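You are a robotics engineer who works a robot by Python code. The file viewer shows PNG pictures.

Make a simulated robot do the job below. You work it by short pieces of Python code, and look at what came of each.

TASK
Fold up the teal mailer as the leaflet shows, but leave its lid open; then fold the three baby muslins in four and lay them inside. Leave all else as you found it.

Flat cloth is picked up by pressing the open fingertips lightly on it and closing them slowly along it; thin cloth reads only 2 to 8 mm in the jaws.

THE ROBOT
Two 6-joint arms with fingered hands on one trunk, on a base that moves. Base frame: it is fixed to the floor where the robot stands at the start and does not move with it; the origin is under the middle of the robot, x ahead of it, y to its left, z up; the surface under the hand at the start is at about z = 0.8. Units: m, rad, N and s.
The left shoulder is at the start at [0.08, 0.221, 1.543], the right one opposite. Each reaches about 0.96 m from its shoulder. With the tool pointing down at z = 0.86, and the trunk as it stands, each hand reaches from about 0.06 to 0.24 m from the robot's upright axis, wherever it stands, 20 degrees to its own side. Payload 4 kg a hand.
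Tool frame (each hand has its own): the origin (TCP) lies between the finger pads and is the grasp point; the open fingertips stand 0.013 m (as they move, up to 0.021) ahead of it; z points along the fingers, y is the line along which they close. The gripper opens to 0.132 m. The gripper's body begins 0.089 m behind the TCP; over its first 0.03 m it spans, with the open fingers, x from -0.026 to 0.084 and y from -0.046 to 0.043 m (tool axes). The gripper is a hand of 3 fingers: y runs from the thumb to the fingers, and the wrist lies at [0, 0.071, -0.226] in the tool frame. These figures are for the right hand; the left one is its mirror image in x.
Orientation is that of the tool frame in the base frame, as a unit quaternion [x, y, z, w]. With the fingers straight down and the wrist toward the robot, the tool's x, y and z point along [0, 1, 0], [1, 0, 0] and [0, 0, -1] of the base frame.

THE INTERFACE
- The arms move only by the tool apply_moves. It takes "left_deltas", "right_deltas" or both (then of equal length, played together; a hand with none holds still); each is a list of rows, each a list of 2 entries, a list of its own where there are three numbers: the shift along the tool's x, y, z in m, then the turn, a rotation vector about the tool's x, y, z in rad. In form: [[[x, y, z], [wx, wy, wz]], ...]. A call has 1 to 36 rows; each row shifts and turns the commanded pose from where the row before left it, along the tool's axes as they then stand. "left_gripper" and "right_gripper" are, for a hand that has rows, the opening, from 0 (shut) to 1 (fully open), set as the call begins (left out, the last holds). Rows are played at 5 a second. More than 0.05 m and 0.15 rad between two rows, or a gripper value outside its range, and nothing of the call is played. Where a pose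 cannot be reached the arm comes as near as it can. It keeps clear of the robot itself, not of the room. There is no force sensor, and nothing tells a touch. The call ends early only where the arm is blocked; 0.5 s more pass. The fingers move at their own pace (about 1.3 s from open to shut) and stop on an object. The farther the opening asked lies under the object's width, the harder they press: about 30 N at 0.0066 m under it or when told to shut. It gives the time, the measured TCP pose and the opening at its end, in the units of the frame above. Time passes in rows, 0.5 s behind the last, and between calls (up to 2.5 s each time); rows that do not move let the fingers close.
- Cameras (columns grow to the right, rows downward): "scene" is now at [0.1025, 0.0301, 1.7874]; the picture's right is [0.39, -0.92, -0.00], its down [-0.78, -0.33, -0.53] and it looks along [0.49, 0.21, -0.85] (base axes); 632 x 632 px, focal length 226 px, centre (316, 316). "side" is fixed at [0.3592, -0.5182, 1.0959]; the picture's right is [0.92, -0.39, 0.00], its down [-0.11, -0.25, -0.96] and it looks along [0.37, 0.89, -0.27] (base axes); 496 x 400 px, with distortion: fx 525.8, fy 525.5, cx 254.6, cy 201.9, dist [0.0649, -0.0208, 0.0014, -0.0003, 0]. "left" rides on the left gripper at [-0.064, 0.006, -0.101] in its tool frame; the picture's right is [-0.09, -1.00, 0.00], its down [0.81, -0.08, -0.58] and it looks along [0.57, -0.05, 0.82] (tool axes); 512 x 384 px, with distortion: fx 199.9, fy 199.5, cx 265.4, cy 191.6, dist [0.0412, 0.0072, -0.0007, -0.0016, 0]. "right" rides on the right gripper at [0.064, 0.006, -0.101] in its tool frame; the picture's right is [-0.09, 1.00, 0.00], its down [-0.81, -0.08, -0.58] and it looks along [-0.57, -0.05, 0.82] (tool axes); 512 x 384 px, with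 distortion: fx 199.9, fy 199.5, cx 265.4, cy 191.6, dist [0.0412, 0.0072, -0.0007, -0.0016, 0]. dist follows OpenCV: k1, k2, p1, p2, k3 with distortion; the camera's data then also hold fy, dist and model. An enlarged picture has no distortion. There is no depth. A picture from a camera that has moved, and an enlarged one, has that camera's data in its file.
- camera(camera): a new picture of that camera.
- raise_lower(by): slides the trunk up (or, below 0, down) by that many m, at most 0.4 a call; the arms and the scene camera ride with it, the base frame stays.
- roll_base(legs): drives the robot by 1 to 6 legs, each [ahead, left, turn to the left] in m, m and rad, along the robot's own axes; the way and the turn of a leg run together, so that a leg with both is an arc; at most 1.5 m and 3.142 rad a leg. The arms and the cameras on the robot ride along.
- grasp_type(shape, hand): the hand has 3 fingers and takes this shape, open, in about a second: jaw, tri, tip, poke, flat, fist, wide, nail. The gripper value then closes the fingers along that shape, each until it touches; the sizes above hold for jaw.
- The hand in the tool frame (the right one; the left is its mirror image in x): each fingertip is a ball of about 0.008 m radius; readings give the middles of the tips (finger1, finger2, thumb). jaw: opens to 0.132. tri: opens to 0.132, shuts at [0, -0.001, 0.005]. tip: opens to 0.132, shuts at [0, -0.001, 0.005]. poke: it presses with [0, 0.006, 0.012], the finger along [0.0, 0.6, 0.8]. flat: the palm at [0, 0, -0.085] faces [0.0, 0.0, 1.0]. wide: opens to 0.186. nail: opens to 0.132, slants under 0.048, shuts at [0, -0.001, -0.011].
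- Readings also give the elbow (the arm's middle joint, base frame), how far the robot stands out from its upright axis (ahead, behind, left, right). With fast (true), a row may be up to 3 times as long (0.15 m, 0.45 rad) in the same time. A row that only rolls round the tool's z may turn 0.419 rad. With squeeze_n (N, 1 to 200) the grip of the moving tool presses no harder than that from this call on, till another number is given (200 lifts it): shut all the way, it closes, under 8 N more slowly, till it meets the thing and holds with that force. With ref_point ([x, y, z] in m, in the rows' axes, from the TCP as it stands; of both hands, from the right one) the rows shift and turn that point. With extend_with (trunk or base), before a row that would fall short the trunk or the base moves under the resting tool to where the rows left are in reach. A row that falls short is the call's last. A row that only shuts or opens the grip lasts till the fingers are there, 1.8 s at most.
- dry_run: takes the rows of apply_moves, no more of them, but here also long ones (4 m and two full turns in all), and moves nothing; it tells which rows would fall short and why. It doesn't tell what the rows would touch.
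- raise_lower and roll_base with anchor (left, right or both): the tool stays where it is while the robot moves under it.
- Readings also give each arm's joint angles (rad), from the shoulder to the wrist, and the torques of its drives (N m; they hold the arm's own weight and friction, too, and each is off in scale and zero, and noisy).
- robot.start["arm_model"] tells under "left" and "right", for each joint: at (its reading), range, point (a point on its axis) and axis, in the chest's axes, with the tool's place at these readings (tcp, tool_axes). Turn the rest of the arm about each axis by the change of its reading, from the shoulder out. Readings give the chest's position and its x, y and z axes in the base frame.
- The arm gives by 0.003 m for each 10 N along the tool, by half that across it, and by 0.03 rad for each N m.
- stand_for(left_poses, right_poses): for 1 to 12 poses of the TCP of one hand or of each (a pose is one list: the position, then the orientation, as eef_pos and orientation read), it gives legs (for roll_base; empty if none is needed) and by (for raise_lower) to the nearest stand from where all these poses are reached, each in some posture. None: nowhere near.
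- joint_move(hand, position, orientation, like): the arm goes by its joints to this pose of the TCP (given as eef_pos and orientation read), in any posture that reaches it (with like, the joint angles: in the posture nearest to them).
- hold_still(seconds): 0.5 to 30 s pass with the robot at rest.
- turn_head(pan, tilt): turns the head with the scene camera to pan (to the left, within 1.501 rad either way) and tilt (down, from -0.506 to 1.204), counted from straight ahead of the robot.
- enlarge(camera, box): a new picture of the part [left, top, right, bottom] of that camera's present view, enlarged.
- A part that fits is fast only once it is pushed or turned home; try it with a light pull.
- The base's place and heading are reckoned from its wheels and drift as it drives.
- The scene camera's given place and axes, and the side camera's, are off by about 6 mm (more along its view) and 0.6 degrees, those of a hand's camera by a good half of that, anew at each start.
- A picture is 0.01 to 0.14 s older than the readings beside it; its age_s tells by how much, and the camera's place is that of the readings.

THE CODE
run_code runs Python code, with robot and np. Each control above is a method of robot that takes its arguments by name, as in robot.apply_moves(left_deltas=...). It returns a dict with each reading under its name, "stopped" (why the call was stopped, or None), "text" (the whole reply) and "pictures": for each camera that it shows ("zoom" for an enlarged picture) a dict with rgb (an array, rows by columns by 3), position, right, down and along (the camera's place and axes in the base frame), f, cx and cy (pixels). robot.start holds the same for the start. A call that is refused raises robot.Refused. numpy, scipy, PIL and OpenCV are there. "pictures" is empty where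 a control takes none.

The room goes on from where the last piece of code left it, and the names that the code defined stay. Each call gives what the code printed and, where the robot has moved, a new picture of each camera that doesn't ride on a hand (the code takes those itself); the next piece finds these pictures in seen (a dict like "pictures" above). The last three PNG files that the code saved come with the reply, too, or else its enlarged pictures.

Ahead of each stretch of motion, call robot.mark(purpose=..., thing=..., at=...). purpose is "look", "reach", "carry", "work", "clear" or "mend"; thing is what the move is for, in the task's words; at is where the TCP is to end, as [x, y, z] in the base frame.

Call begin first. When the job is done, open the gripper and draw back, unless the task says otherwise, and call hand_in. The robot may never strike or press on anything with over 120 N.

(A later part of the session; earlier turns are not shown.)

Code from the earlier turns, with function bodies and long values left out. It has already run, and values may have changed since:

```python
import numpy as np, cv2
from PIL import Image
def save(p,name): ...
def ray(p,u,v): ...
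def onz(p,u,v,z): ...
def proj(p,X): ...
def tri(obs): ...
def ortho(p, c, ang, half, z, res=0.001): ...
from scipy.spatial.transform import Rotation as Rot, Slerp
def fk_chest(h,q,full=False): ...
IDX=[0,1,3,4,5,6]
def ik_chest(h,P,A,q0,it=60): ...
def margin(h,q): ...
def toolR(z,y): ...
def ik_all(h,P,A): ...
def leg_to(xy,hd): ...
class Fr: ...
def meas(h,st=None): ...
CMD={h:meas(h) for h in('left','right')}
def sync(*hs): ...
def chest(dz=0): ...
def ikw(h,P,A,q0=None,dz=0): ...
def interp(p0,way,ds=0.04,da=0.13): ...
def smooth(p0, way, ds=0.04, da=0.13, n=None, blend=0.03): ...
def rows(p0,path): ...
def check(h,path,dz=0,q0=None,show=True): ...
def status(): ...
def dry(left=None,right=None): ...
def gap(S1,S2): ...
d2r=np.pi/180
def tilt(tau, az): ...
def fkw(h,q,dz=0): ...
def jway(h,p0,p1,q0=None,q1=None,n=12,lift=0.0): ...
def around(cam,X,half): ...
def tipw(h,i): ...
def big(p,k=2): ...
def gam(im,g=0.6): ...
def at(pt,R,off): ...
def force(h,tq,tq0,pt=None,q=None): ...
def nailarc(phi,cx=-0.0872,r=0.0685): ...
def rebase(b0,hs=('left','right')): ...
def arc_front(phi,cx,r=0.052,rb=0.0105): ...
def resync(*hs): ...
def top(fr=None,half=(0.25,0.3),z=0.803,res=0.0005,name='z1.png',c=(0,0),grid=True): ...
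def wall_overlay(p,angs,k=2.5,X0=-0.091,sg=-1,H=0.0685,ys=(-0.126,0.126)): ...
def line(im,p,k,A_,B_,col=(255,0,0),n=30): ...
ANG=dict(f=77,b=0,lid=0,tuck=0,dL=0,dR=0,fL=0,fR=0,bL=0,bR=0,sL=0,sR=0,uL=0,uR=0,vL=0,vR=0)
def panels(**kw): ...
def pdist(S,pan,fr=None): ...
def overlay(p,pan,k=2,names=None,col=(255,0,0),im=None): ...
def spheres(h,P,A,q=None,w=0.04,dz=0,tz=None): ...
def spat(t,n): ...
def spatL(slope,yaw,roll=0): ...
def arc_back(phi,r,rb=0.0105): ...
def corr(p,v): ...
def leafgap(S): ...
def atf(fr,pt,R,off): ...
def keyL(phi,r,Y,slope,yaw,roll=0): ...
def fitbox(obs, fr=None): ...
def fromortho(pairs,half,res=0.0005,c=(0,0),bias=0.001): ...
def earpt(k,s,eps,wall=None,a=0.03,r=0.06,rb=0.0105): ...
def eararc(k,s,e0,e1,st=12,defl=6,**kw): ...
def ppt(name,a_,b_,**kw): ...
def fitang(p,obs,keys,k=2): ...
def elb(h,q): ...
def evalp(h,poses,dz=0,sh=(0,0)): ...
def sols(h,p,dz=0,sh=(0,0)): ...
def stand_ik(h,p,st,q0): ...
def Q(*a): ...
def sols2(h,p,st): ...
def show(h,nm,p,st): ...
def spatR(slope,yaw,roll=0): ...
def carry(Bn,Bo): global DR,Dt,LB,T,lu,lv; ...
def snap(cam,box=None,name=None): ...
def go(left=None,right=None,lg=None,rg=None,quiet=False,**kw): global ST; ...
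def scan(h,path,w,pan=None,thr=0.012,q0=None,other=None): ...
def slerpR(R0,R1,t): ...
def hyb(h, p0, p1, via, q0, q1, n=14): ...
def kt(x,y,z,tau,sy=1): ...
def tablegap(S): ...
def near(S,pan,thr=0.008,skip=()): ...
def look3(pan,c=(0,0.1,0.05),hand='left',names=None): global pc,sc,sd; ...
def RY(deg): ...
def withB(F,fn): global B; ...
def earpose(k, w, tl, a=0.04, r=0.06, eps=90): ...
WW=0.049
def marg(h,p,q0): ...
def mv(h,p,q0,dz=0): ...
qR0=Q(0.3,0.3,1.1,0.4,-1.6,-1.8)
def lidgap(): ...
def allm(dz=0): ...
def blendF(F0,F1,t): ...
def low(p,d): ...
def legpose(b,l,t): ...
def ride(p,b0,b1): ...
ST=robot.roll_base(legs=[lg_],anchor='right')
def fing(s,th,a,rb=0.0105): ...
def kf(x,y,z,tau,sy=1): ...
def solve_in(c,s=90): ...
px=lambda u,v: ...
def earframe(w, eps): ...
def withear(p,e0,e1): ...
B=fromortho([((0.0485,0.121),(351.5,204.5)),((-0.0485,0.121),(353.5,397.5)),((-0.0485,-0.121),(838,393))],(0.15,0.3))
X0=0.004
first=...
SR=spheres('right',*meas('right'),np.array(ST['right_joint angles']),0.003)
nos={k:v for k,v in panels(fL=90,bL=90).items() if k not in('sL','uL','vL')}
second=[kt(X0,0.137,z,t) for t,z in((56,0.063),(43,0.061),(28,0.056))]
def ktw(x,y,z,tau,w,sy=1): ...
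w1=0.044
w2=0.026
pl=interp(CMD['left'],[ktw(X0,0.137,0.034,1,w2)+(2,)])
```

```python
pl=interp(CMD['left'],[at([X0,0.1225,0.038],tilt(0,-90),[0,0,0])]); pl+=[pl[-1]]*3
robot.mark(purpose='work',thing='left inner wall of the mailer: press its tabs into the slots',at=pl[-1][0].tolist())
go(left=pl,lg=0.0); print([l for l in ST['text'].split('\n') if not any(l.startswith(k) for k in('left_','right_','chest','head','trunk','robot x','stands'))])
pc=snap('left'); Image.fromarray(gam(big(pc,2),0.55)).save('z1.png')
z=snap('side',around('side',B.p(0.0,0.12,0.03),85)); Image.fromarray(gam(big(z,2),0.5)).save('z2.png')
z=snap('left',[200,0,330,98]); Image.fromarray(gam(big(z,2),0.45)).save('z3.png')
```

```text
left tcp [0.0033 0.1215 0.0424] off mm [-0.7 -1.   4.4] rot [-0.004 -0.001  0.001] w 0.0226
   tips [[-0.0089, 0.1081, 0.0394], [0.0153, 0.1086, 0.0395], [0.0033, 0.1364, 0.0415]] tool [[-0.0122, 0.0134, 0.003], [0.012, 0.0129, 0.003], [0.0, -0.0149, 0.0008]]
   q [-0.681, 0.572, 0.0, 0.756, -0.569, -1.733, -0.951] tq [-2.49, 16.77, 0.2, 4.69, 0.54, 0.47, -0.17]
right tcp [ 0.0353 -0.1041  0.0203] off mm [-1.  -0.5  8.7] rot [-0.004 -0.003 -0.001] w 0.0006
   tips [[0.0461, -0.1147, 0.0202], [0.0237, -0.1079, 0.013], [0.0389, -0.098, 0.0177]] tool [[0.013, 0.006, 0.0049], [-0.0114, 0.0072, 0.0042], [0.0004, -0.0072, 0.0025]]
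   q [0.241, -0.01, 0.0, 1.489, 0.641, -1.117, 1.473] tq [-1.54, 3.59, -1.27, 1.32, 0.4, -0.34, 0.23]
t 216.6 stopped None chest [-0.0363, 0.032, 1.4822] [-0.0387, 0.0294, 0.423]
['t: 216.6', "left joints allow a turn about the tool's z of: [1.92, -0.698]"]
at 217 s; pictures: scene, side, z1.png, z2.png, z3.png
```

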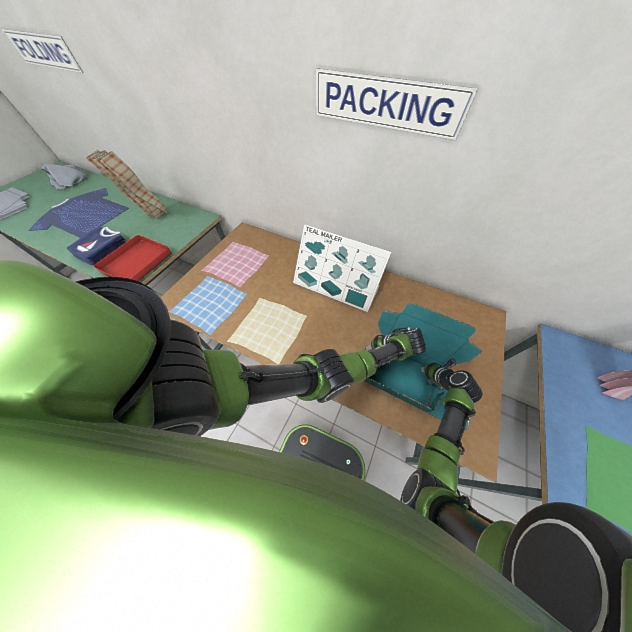

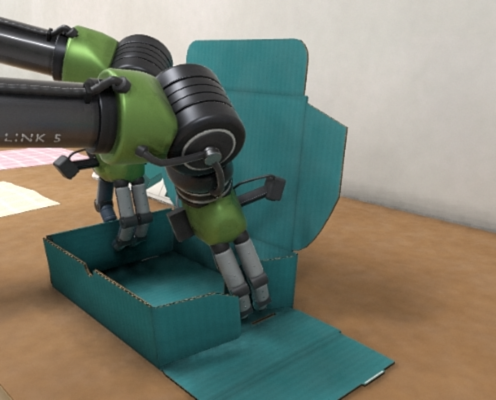

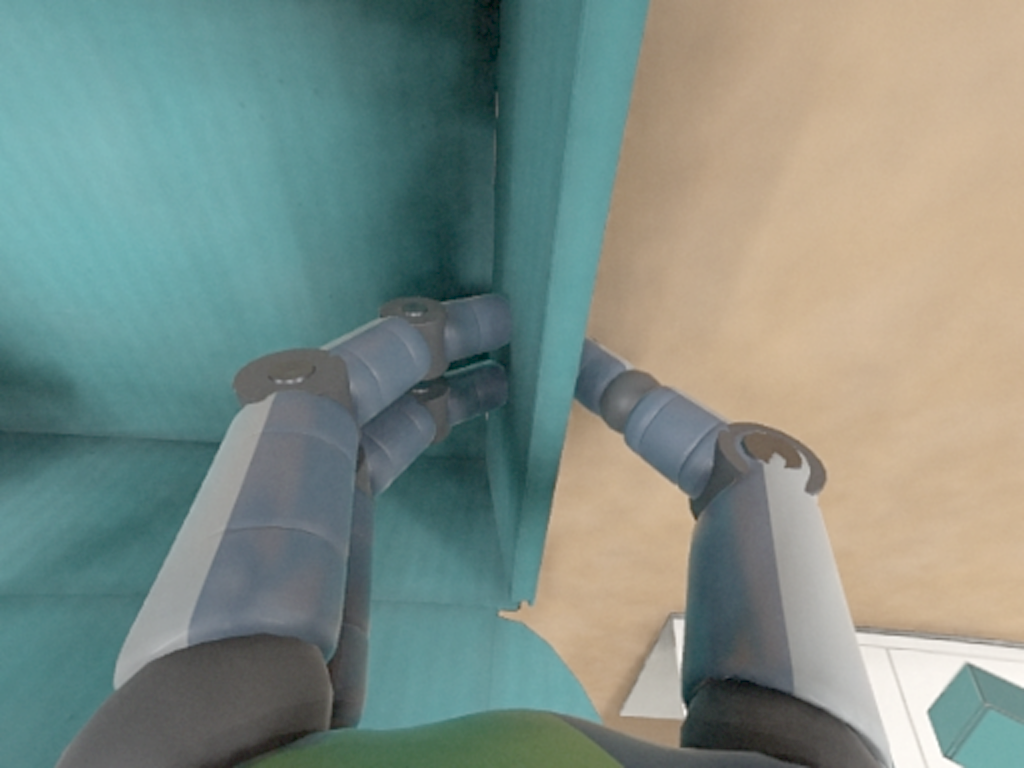

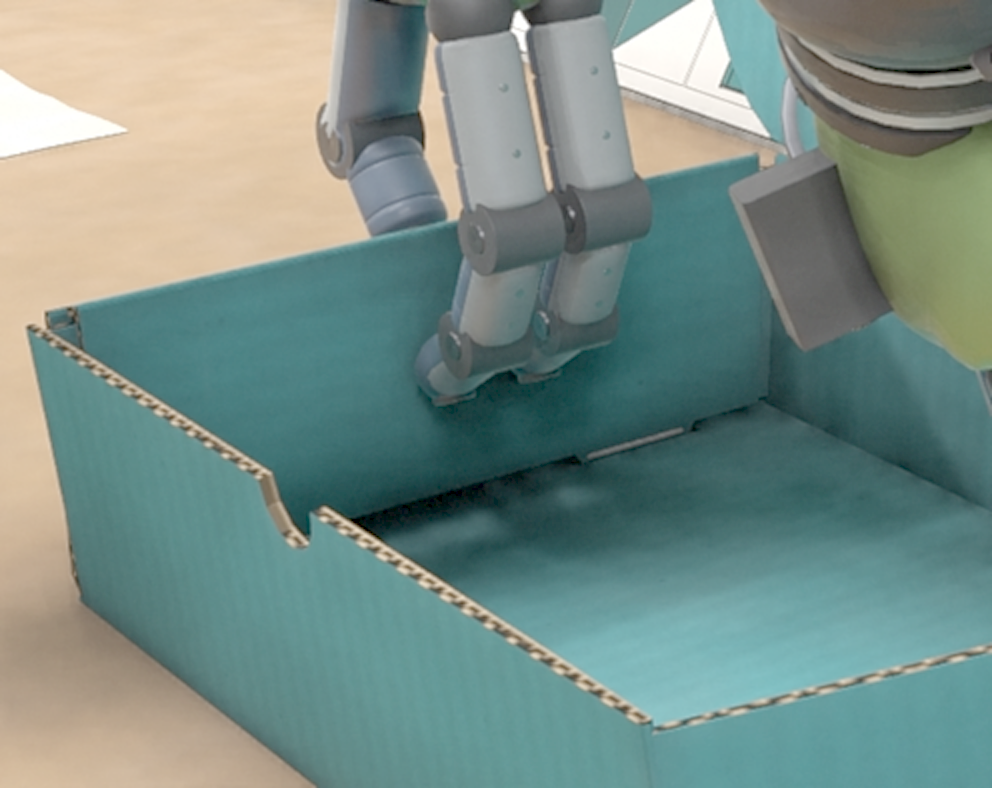

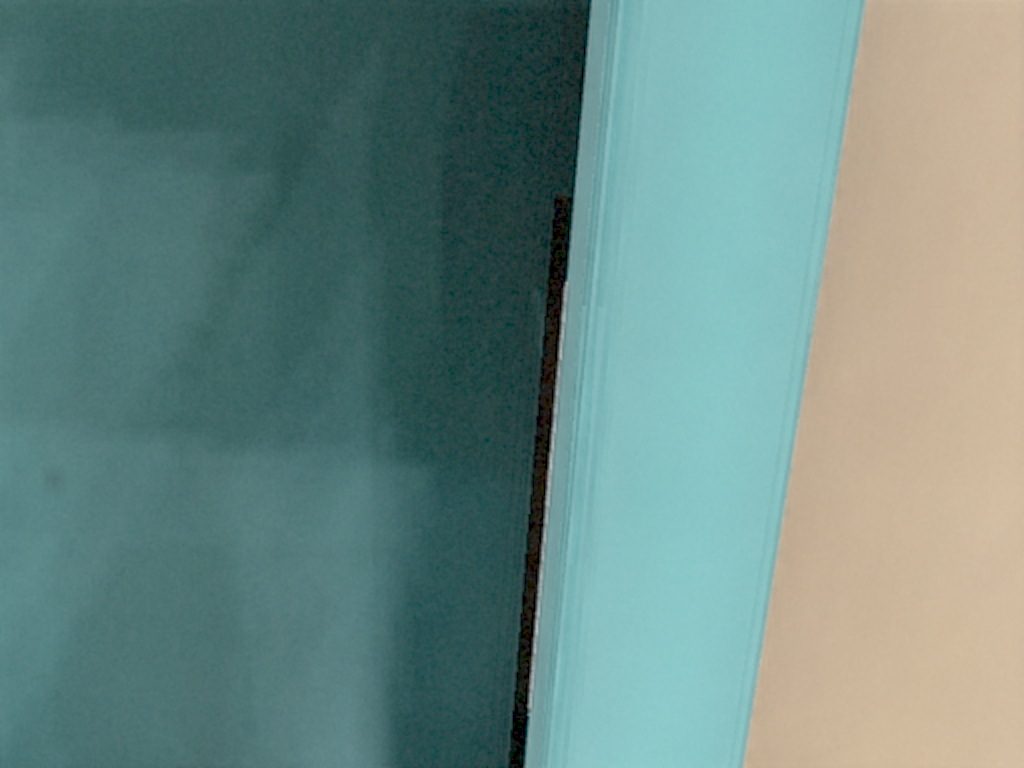

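```python
pl=interp(CMD['left'],[at([X0,0.1225,0.030],tilt(-6,-90),[0,0,0])+(3,)]); pl+=[pl[-1]]
ql=scan('left',pl,0.012,pan={k:v for k,v in panels(f=85).items() if k in('lid','dL','tuck','b','f')},thr=0.015,other=SR)
def extra(): print([l for l in ST['text'].split('\n') if not any(l.startswith(k) for k in('left_','right_','chest','head','trunk','robot x','stands','left joints','right joints'))],[k for k in ST if 'click' in k or 'hear' in k or 'sound' in k])
go(left=pl); extra()
z=snap('side',around('side',B.p(0.0,0.12,0.03),85)); Image.fromarray(gam(big(z,2),0.5)).save('z2.png')
z=snap('left',[200,0,330,98]); Image.fromarray(gam(big(z,2),0.45)).save('z3.png')
```

```text
left rows 4 err 0.0000 margin 0.19 jump 0.26 q end [-0.71  0.81  0.23 -0.62 -1.58 -0.78]
left tcp [0.0034 0.1221 0.0393] off mm [-0.6 -0.4  9.3] rot [ 0.002 -0.002 -0.   ] w 0.0201
   tips [[-0.0084, 0.1144, 0.0373], [0.0153, 0.1144, 0.0376], [0.0033, 0.1351, 0.0403]] tool [[-0.0118, 0.0079, 0.0011], [0.0119, 0.0079, 0.0009], [-0.0001, -0.013, 0.0004]]
   q [-0.714, 0.7, 0.0, 0.48, -0.63, -1.7, -0.855] tq [-3.73, 14.67, 0.3, 3.93, 1.72, 3.3, 0.22]
right tcp [ 0.0354 -0.1044  0.0204] off mm [-0.9 -0.7  8.8] rot [-0.006 -0.007 -0.   ] w 0.0006
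   tips [[0.0462, -0.115, 0.0203], [0.0239, -0.1081, 0.0131], [0.039, -0.0982, 0.0178]] tool [[0.013, 0.006, 0.0049], [-0.0114, 0.0072, 0.0042], [0.0004, -0.0072, 0.0025]]
   q [0.241, -0.007, 0.0, 1.482, 0.641, -1.114, 1.47] tq [-2.28, 2.19, -1.53, 0.92, 0.74, -1.18, 0.52]
t 218.0 stopped None chest [-0.0383, 0.0316, 1.4824] [-0.0388, 0.0295, 0.423]
['t: 218.0'] []
at 218 s; pictures: scene, side, z2.png, z3.png
```

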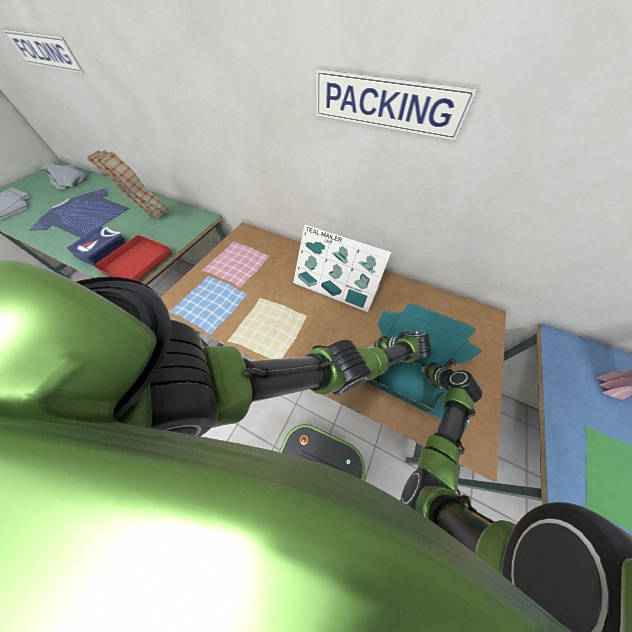

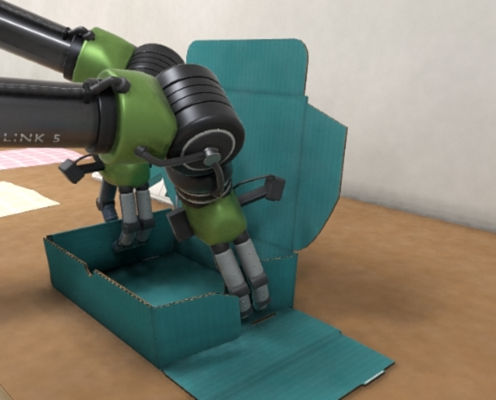

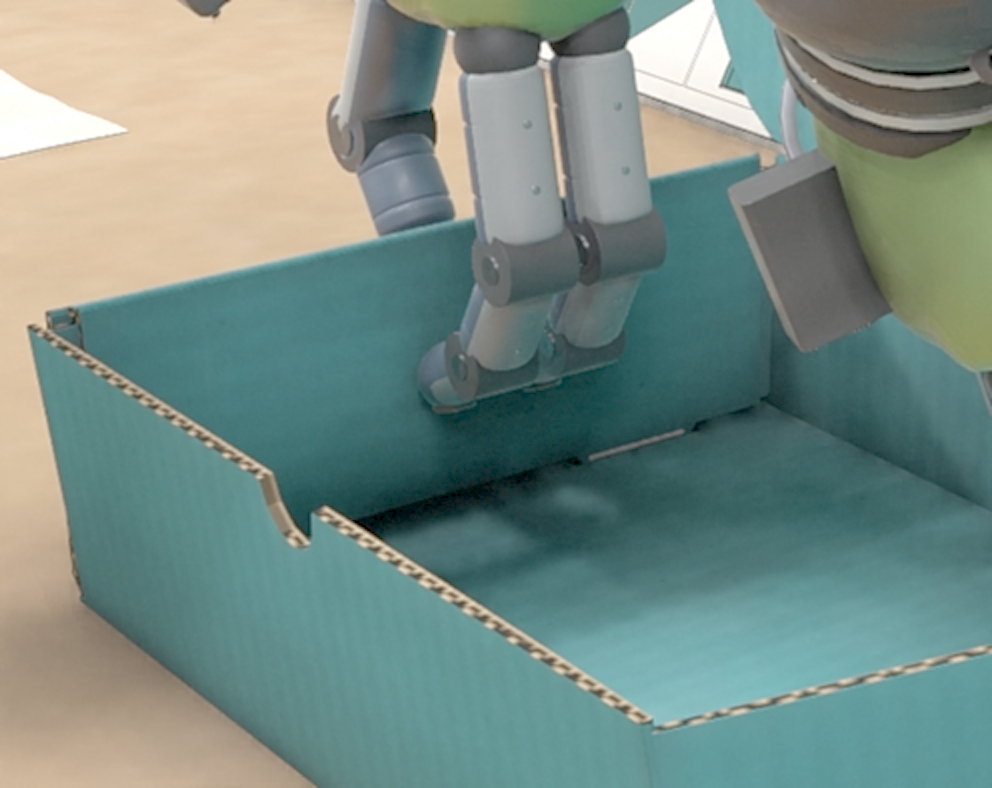

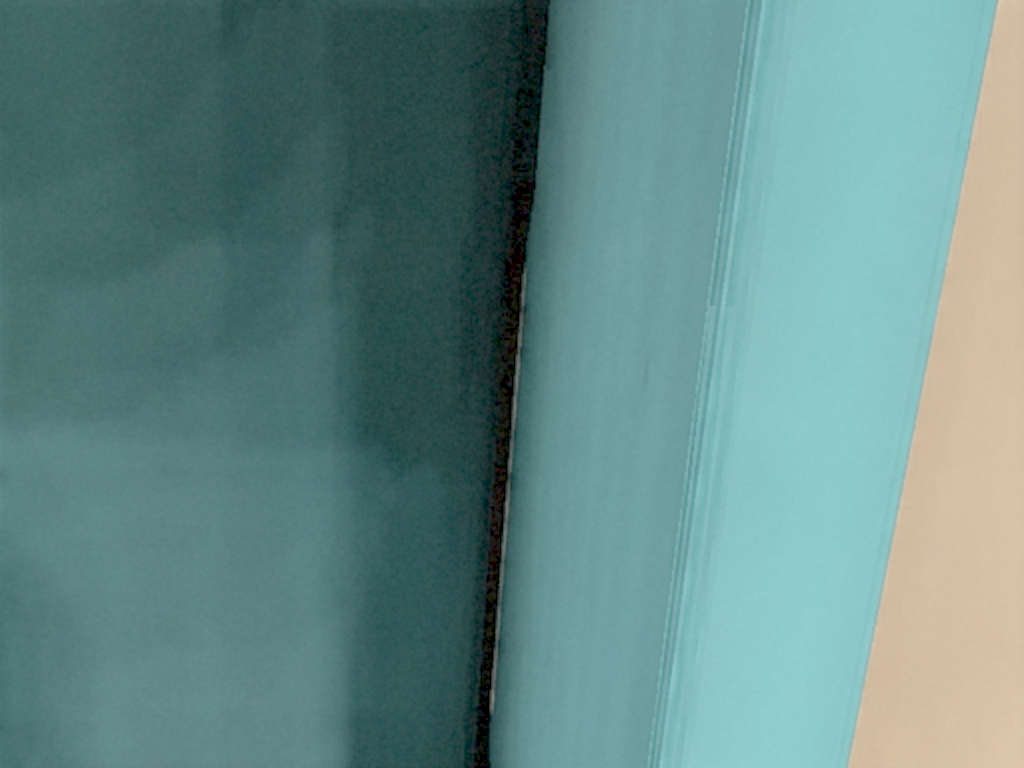

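```python
print(ST['text'])
z=snap('side',around('side',B.p(0.0485,0.12,0.006),28)); im=gam(big(z,2),0.45)
for a_,b_ in(((0.0305,0.1185,0.003),(0.0665,0.1185,0.003)),((0.0305,0.1235,0.003),(0.0665,0.1235,0.003))): pass
Image.fromarray(im).save('z1.png')
z2=snap('side',around('side',B.p(-0.09,0.122,0.062),22)); Image.fromarray(gam(big(z2,2),0.5)).save('z2.png')
pr_=snap('right'); print(proj(pr_,B.p([[0.0485,0.12,0.004],[-0.0485,0.12,0.004]])))
s2=snap('scene',around('scene',B.p(-0.07,0.115,0.03),18)); Image.fromarray(gam(big(s2,1.5),0.5)).save('z3.png')
```

```text
t: 218.0
left_eef_pos: [0.4625, 0.1902, 0.8393]
left_orientation: [0.985, 0.166, -0.008, -0.053]
left_grip_width: 0.0201
left_shape: jaw
left_fingertips: [[-0.0118, 0.0079, 0.0011], [0.0119, 0.0079, 0.0009], [-0.0001, -0.013, 0.0004]]
left_joint angles: [-0.714, 0.7, 0.0, 0.48, -0.63, -1.7, -0.855]
left_joint torques: [-3.73, 14.67, 0.3, 3.93, 1.72, 3.3, 0.22]
left_elbow: [0.205, 0.188, 1.22]
right_eef_pos: [0.567, -0.0133, 0.8204]
right_orientation: [0.986, -0.011, 0.165, 0.029]
right_grip_width: 0.0006
right_shape: jaw
right_fingertips: [[0.013, 0.006, 0.0049], [-0.0114, 0.0072, 0.0042], [0.0004, -0.0072, 0.0025]]
right_joint angles: [0.241, -0.007, 0.0, 1.482, 0.641, -1.114, 1.47]
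right_joint torques: [-2.28, 2.19, -1.53, 0.92, 0.74, -1.18, 0.52]
right_elbow: [0.162, -0.13, 1.107]
left joints allow a turn about the tool's z of: [1.92, 0.0]
trunk travel left (down, up): [-0.735, 0.105]
robot x, y, heading: [-0.0388, 0.0295, 0.423]
stands out: [0.58, 0.29, 0.32, 0.37]
chest position: [-0.0383, 0.0316, 1.4824]
chest axes: [[0.9123, 0.4096, 0.0015], [-0.4096, 0.9123, -0.0002], [-0.0015, -0.0004, 1.0]]
head pan, tilt: [0.403, 1.004]
[[-34.4894 299.5933]
 [ 65.3368 383.4154]]
at 218 s; pictures: z1.png, z2.png, z3.png
```

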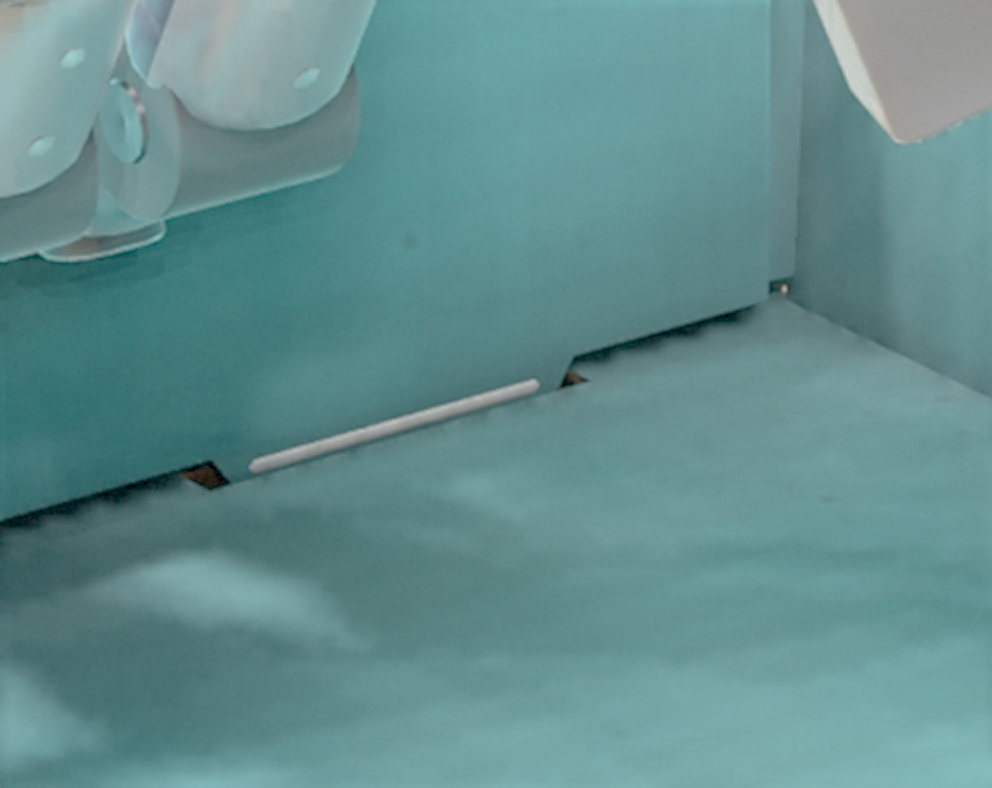

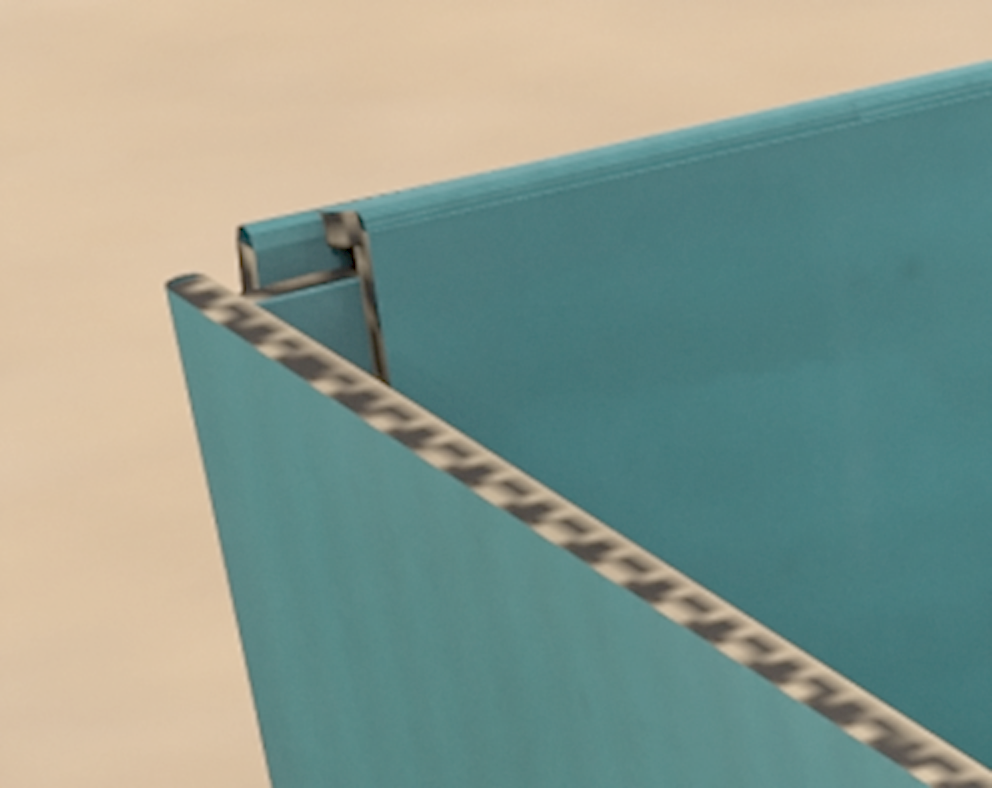

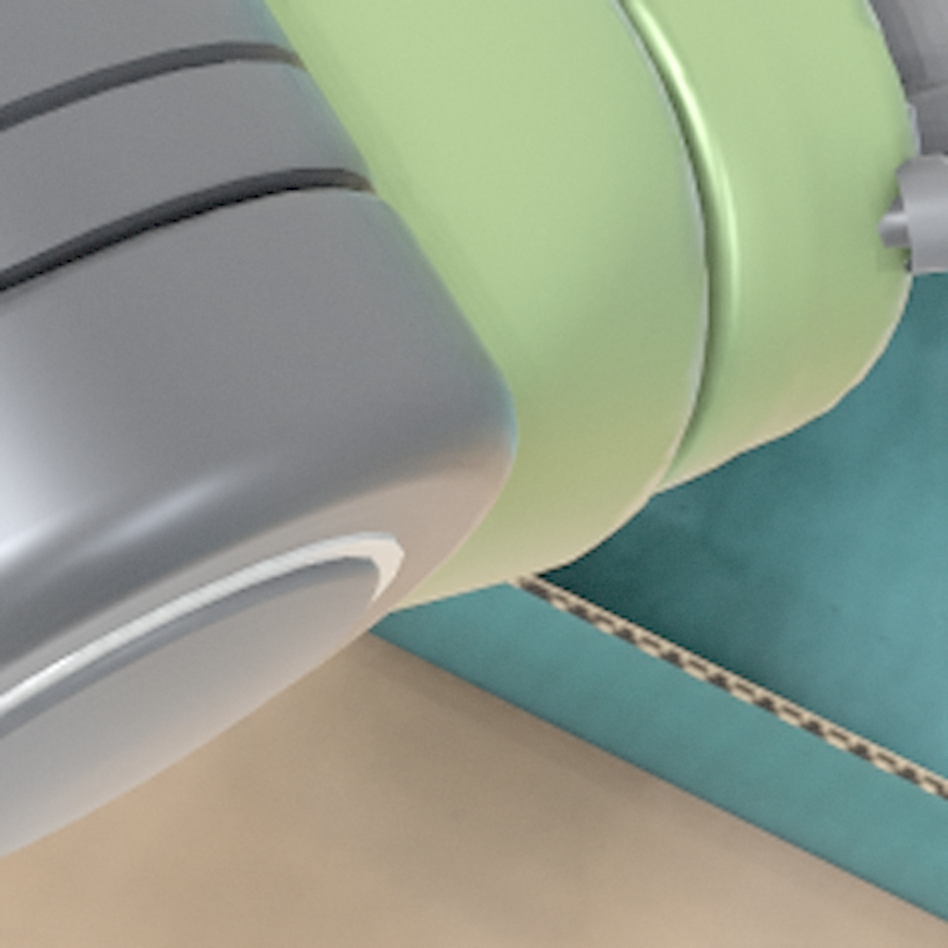

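```python
RLP=RY(-22)@tilt(0,-90); LG=at([0.0,0.1225,0.056],RLP,[0,0,0])
pl=smooth(CMD['left'],[LG],ds=0.015,da=0.12)
ql=scan('left',pl,0.035,pan={k:v for k,v in panels(f=85).items() if k in('lid','dL','tuck','b','f')},thr=0.015,other=SR)
robot.mark(purpose='work',thing='left wall of the mailer: check that it holds, and grip it to steady the box',at=LG[0].tolist())
go(left=[CMD['left']]+pl,lg=0.04/0.132)
z=snap('side',around('side',B.p(0.0,0.12,0.03),85)); Image.fromarray(gam(big(z,2),0.5)).save('z1.png')
z=snap('side',around('side',B.p(0.0485,0.12,0.006),28)); Image.fromarray(gam(big(z,2),0.45)).save('z2.png')
pc=snap('left'); Image.fromarray(gam(big(pc,2),0.55)).save('z3.png')
```

```text
left rows 5 err 0.0000 margin 0.29 jump 0.26 q end [-0.77  0.32  1.14 -0.75 -1.68 -0.74]
left tcp [-0.0019  0.1214  0.0575] off mm [-1.9 -1.1  1.5] rot [-0.    -0.002  0.003] w 0.0406
   tips [[-0.0116, 0.0932, 0.0477], [0.0115, 0.0948, 0.0578], [-0.0009, 0.1503, 0.054]] tool [[-0.0128, 0.0282, 0.0054], [0.0124, 0.0267, 0.0047], [-0.0003, -0.0289, 0.0036]]
   q [-0.785, 0.305, 0.0, 1.173, -0.75, -1.698, -0.742] tq [-1.27, 15.11, 0.17, 6.89, -0.75, -0.02, -0.16]
right tcp [ 0.0356 -0.1045  0.0202] off mm [-0.7 -0.8  8.6] rot [-0.004 -0.003 -0.001] w 0.0009
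   tips [[0.0464, -0.115, 0.0201], [0.0241, -0.1082, 0.0129], [0.0392, -0.0983, 0.0176]] tool [[0.013, 0.006, 0.0049], [-0.0114, 0.0072, 0.0042], [0.0004, -0.0072, 0.0025]]
   q [0.241, -0.01, 0.0, 1.489, 0.641, -1.117, 1.475] tq [-1.98, 3.39, -1.17, 0.7, 0.39, -0.52, 0.26]
t 220.5 stopped None chest [-0.036, 0.0318, 1.4822] [-0.0387, 0.0294, 0.423]
at 221 s; pictures: scene, side, z1.png, z2.png, z3.png
```

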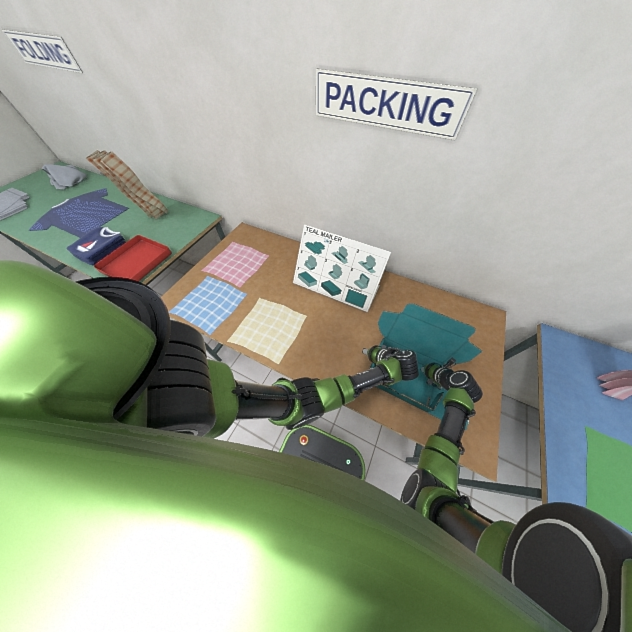

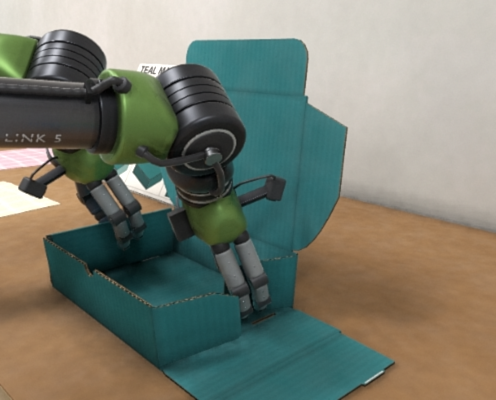

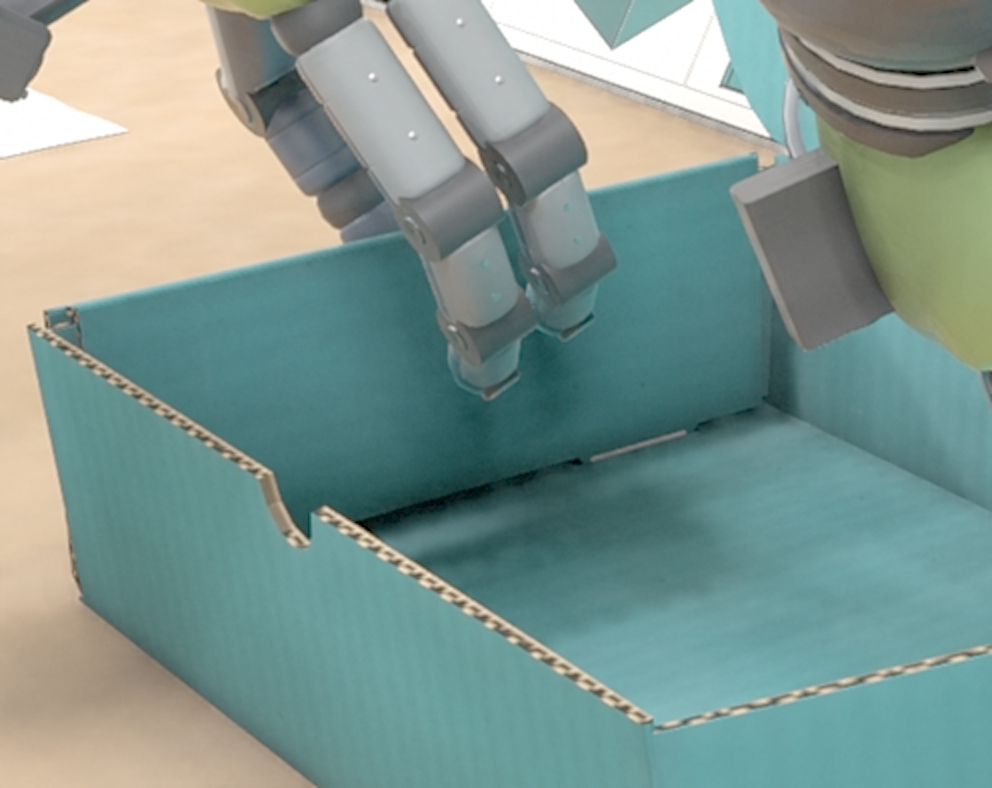

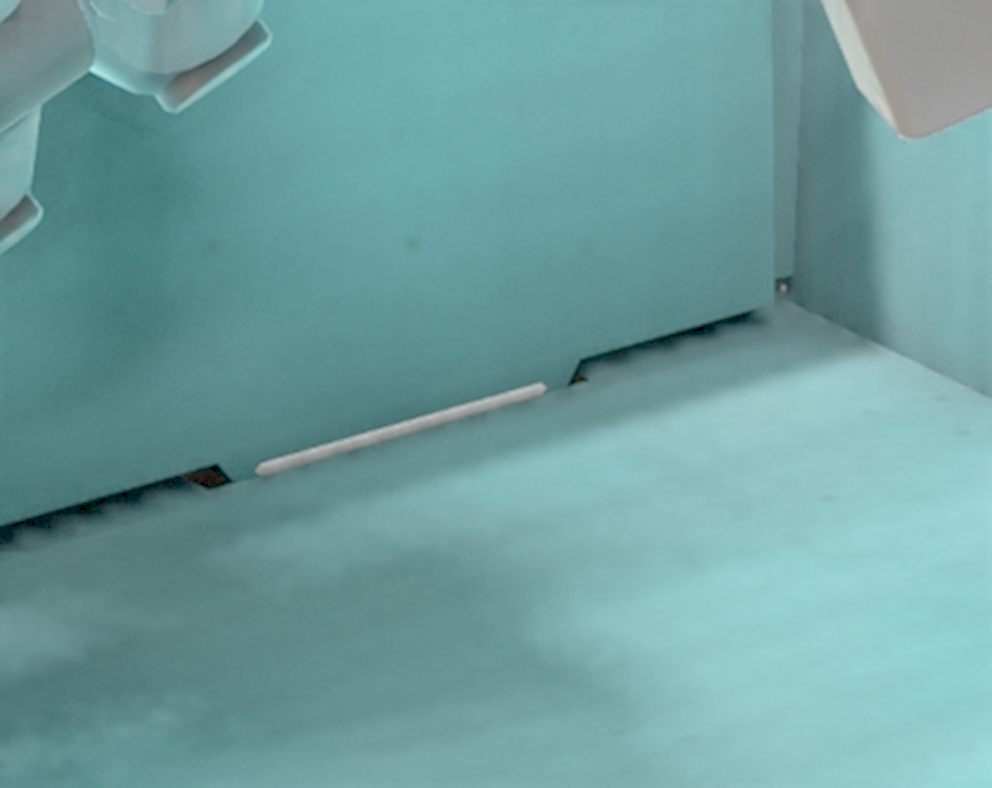

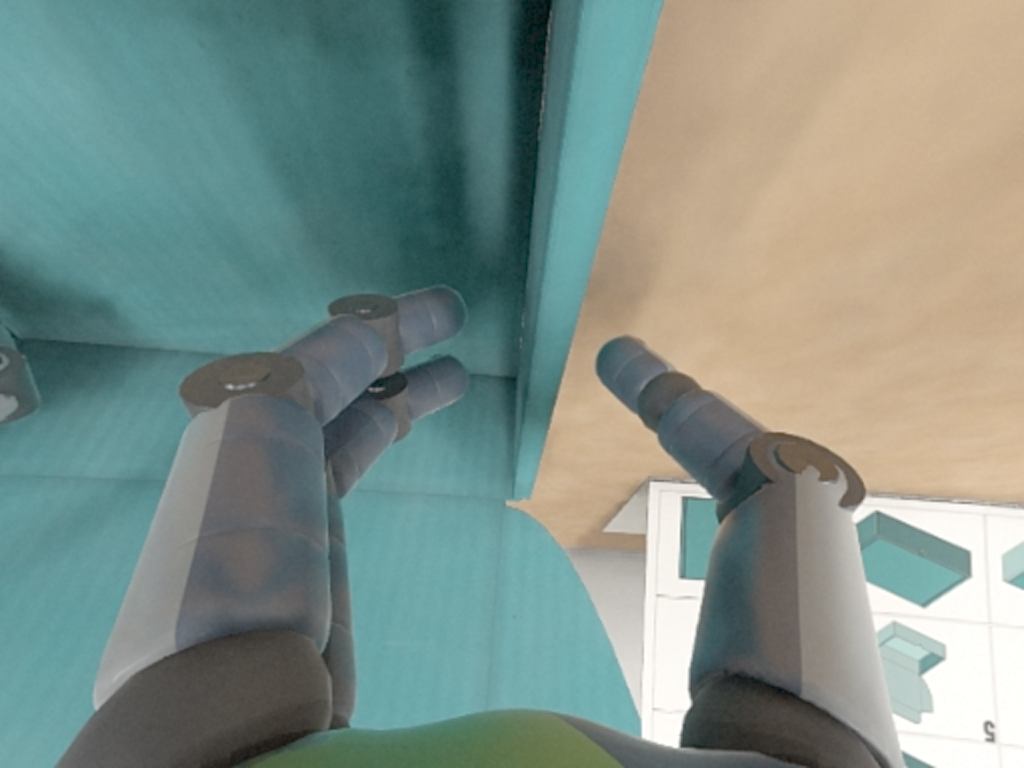

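```python
ANG.update(sL=90,uL=90,vL=90,fL=90,bL=90,f=84,b=85,fR=78,bR=84)
Gc=(CMD['right'][0]+[0,0,0.0095],CMD['right'][1])
r1=smooth(CMD['right'],[Gc,withear(Gc,(86.5,116),(85,103)),withear(Gc,(86.5,116),(84.5,91))],ds=0.015,da=0.13,blend=0.003)
q1=check('right',r1)[-1]
upR=(r1[-1][0]+B.R@[0.0,-0.004,0.09],r1[-1][1])
K0=kt(0,0.30,0.016,55,-1)
qe,e=ikw('right',*K0,qR0); print(qe[IDX].round(2),e)
q2=check('right',interp(r1[-1],[upR]),q0=q1)[-1]
jw=hyb('right',upR,kt(0,0.305,0.04,55,-1),[B.p(-0.01,-0.2,0.135),B.p(-0.01,-0.27,0.115)],q2,qe,n=16)
r2=smooth(r1[-1],[upR]+jw+[K0],ds=0.035,da=0.145,blend=0.012)
SL=spheres('left',*CMD['left'],np.array(ST['left_joint angles']),0.012)
qs=scan('right',r2,WW,thr=0.012,q0=q1,other=SL)
for p in (kt(0,0.15,0.107,78,-1),kt(0,0.125,0.104,80,-1),kt(0,0.137,0.056,28,-1),kt(0,0.137,0.04,3,-1),at([0,-0.1225,0.034],tilt(-3,90),[0,0,0])):
    q,e=ikw('right',*p,qe); print(q[IDX].round(2),'m %.2f e %.3f gap %.3f'%(margin('right',q),e,gap(spheres('right',*p,q,0.04),SL)))
```

```text
right rows 5 err 0.0000 margin 0.49 jump 0.13 q end [ 0.38  0.11  1.35  0.72 -1.52  1.04]
[ 0.78  0.62  0.55  0.2  -1.35 -2.32] 4.496177044335381e-07
right rows 3 err 0.0000 margin 0.28 jump 0.10 q end [ 0.39  0.1   1.63  0.73 -1.72  1.21]
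right rows 25 err 0.0000 margin 0.16 jump 0.20 q end [ 0.78  0.62  0.55  0.2  -1.35 -2.32]
24 [ 0.    -0.285  0.046]  table:7(#0)   
[ 0.66  0.38  1.03  0.55 -1.78 -2.13] m 0.23 e 0.000 gap 0.156
[ 0.63  0.35  1.04  0.59 -1.76 -2.11] m 0.24 e 0.000 gap 0.138
[ 0.26  0.13  1.52 -0.21 -1.62 -1.76] m 0.39 e 0.000 gap 0.081
[ 0.01  0.12  1.44 -0.65 -1.61 -1.51] m 0.39 e 0.000 gap -0.004
[-0.    0.13  1.37 -0.75 -1.58 -1.46] m 0.42 e 0.000 gap -0.010
at 221 s; pictures: none, as the robot has not moved
```

```python
RLP=RY(-22)@tilt(9,-90); LG=at([0.001,0.1235,0.0555],RLP,[0,0,0]); LP_=low(LG,0.007)
ql,_=ikw('left',*LG); SL=spheres('left',*LG,ql,0.012)
for p in (kt(0,0.137,0.038,6,-1),at([0,-0.1225,0.034],tilt(3,90),[0,0,0])):
    q,e=ikw('right',*p,qe); print('gap %.3f'%gap(spheres('right',*p,q,0.04),SL))
dry(right=(r1+r2)[:36])
go(left=interp(CMD['left'],[LG+(2,)]),quiet=True)
go(left=[LG],lg=0.0,quiet=True); print(ST['left_grip_width'],ST['left_fingertips'],ST['t'])
robot.mark(purpose='reach',thing='right side flap of the mailer',at=K0[0].tolist())
go(left=interp(LG,[LP_+(2,)]),right=r1,quiet=True)
go(right=[r1[-1]]+r2,rg=WW/0.132)
p=top(B,(0.15,0.3),grid=False); sd=snap('side'); pr_=snap('right')
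Image.fromarray(overlay(sd,panels(),2,im=gam(big(sd,2),0.6))).save('z2.png')
Image.fromarray(overlay(pr_,panels(),2,names=['fR','bR','sR','vR'],im=gam(big(pr_,2),0.6))).save('z3.png')
```

```text
gap 0.041
gap 0.044
every row is in reach
right fingertips at the last pose, as now bent (base frame): [[0.578, -0.193, 0.849], [0.601, -0.185, 0.85], [0.592, -0.198, 0.839]]
0.0071 [[-0.0126, 0.0081, 0.0041], [0.012, 0.0084, 0.0056], [0.0004, -0.0129, 0.0029]] 224.7
left tcp [0.0005 0.1217 0.0544] off mm [-0.5 -1.8  5.9] rot [ 0.001 -0.006  0.001] w 0.0077
   tips [[-0.0096, 0.1147, 0.0469], [0.0125, 0.1142, 0.055], [0.0028, 0.134, 0.0501]] tool [[-0.0122, 0.0065, 0.0041], [0.0113, 0.0068, 0.0051], [0.0004, -0.0129, 0.0029]]
   q [-0.728, 0.225, 0.0, 1.3, -0.654, -1.581, -0.805] tq [-1.36, 10.63, -0.2, 3.63, 0.56, 0.07, -0.4]
right tcp [-0.0012 -0.2856  0.0471] off mm [-1.2 -0.9  1.5] rot [ 0.002 -0.001  0.003] w 0.048
   tips [[-0.0138, -0.2636, 0.0702], [0.0106, -0.2637, 0.0703], [-0.0009, -0.301, 0.0178]] tool [[0.0125, 0.0316, 0.0049], [-0.0119, 0.0316, 0.0047], [-0.0002, -0.0328, 0.0042]]
   q [0.789, 0.588, 0.0, 0.623, 0.206, -1.386, -2.33] tq [-1.12, 19.02, -1.49, 5.89, 0.11, -0.24, -0.05]
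t 233.0 stopped None chest [-0.0333, 0.0312, 1.4822] [-0.0387, 0.0294, 0.423]
at 233 s; pictures: scene, side, z1.png, z2.png, z3.png
```

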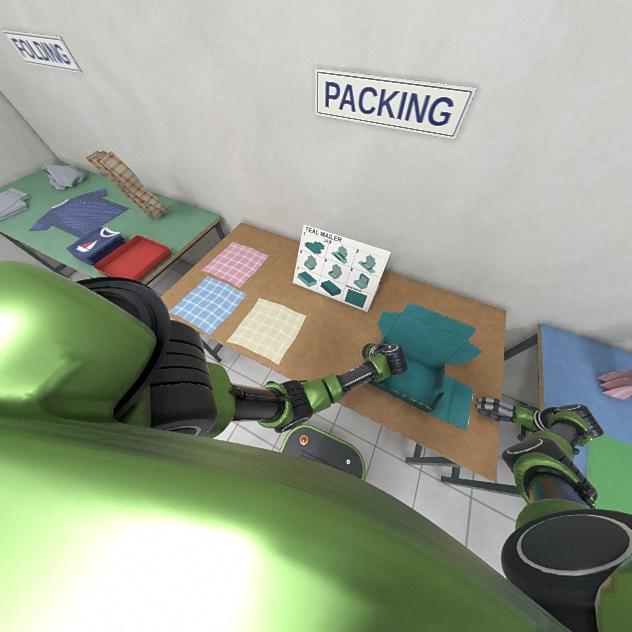

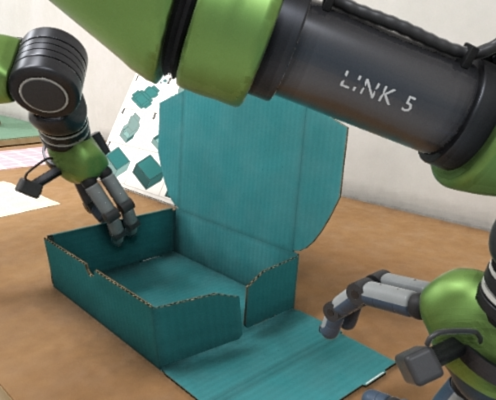

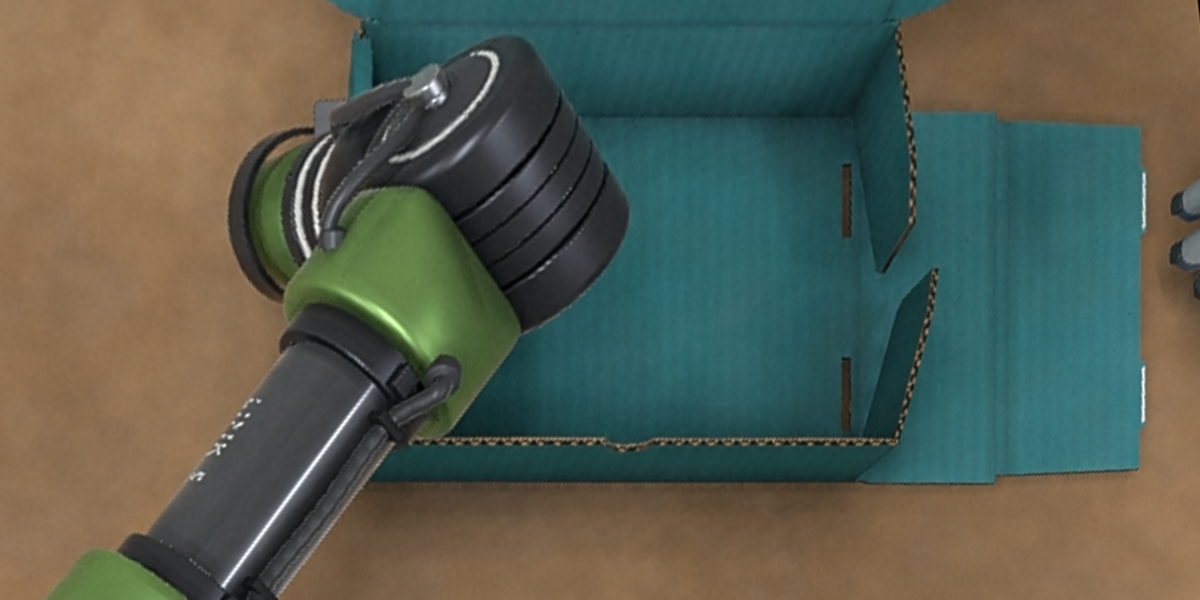

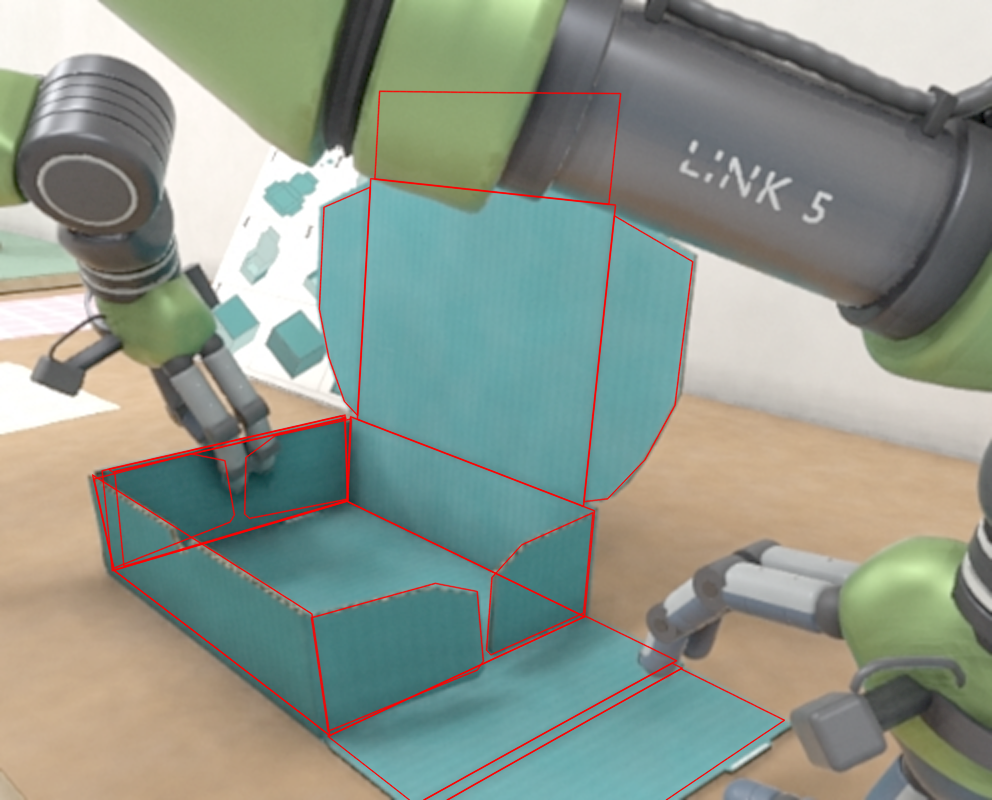

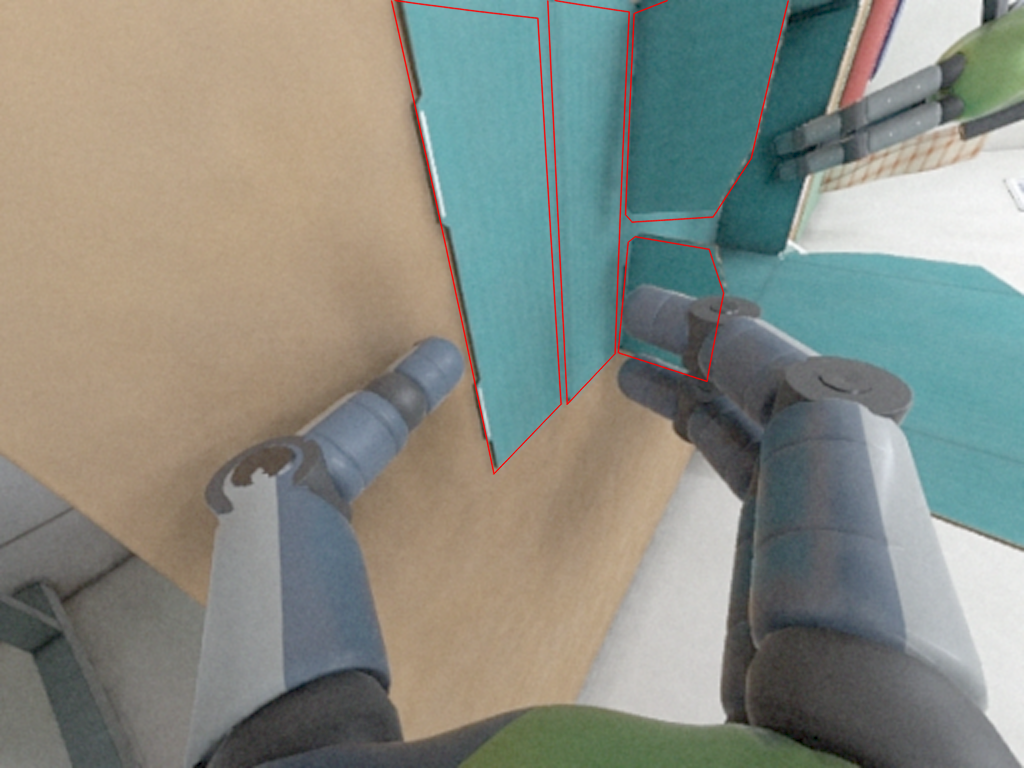

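```python
print(ST['t'])
B=Fr(B.p(0.0005,-0.0023,0),B.a)
def RX(deg): return B.R@Rot.from_euler('x',deg*d2r).as_matrix()@B.R.T
def about(p,o,M): return (o+M@(p[0]-o),M@p[1])
LP_=CMD['left']; oL=B.p(0,0.1275,0)
TL=about(LP_,oL,RX(-7.5))
pl=interp(LP_,[TL+(3,)]); check('left',pl)
robot.mark(purpose='work',thing='mailer: tip it a little so the thumb gets under the right flap',at=TL[0].tolist())
go(left=pl)
sd=snap('side'); pr_=snap('right')
Image.fromarray(gam(big(sd,2),0.6)).save('z1.png')
Image.fromarray(overlay(pr_,panels(),2,names=['sR','vR'],im=gam(big(pr_,2),0.6))).save('z2.png')
```

```text
233.0
left rows 3 err 0.0000 margin 0.47 jump 0.05 q end [-0.65  0.18  1.35 -0.54 -1.48 -0.84]
left tcp [0.0001 0.1294 0.0544] off mm [-0.4 -2.7  6.1] rot [ 0.004 -0.004 -0.001] w 0.0077
   tips [[-0.01, 0.1215, 0.0479], [0.0123, 0.121, 0.0568], [0.0023, 0.141, 0.0485]] tool [[-0.0122, 0.0065, 0.0041], [0.0118, 0.008, 0.0047], [0.0004, -0.0129, 0.0029]]
   q [-0.667, 0.169, 0.0, 1.381, -0.548, -1.506, -0.836] tq [0.22, 8.08, 0.33, 3.6, 0.04, -0.35, -0.43]
right tcp [-0.0017 -0.2832  0.0471] off mm [-1.2 -0.7  1.5] rot [ 0.002 -0.     0.001] w 0.048
   tips [[-0.0143, -0.2611, 0.0702], [0.0101, -0.2613, 0.0703], [-0.0015, -0.2985, 0.0178]] tool [[0.0125, 0.0316, 0.0049], [-0.0119, 0.0316, 0.0047], [-0.0002, -0.0328, 0.0042]]
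   q [0.787, 0.586, 0.0, 0.627, 0.204, -1.386, -2.327] tq [-0.5, 19.85, -1.42, 5.81, 0.3, -0.26, -0.12]
t 234.0 stopped None chest [-0.0337, 0.0311, 1.4822] [-0.0387, 0.0294, 0.423]
at 234 s; pictures: scene, side, z1.png, z2.png
```

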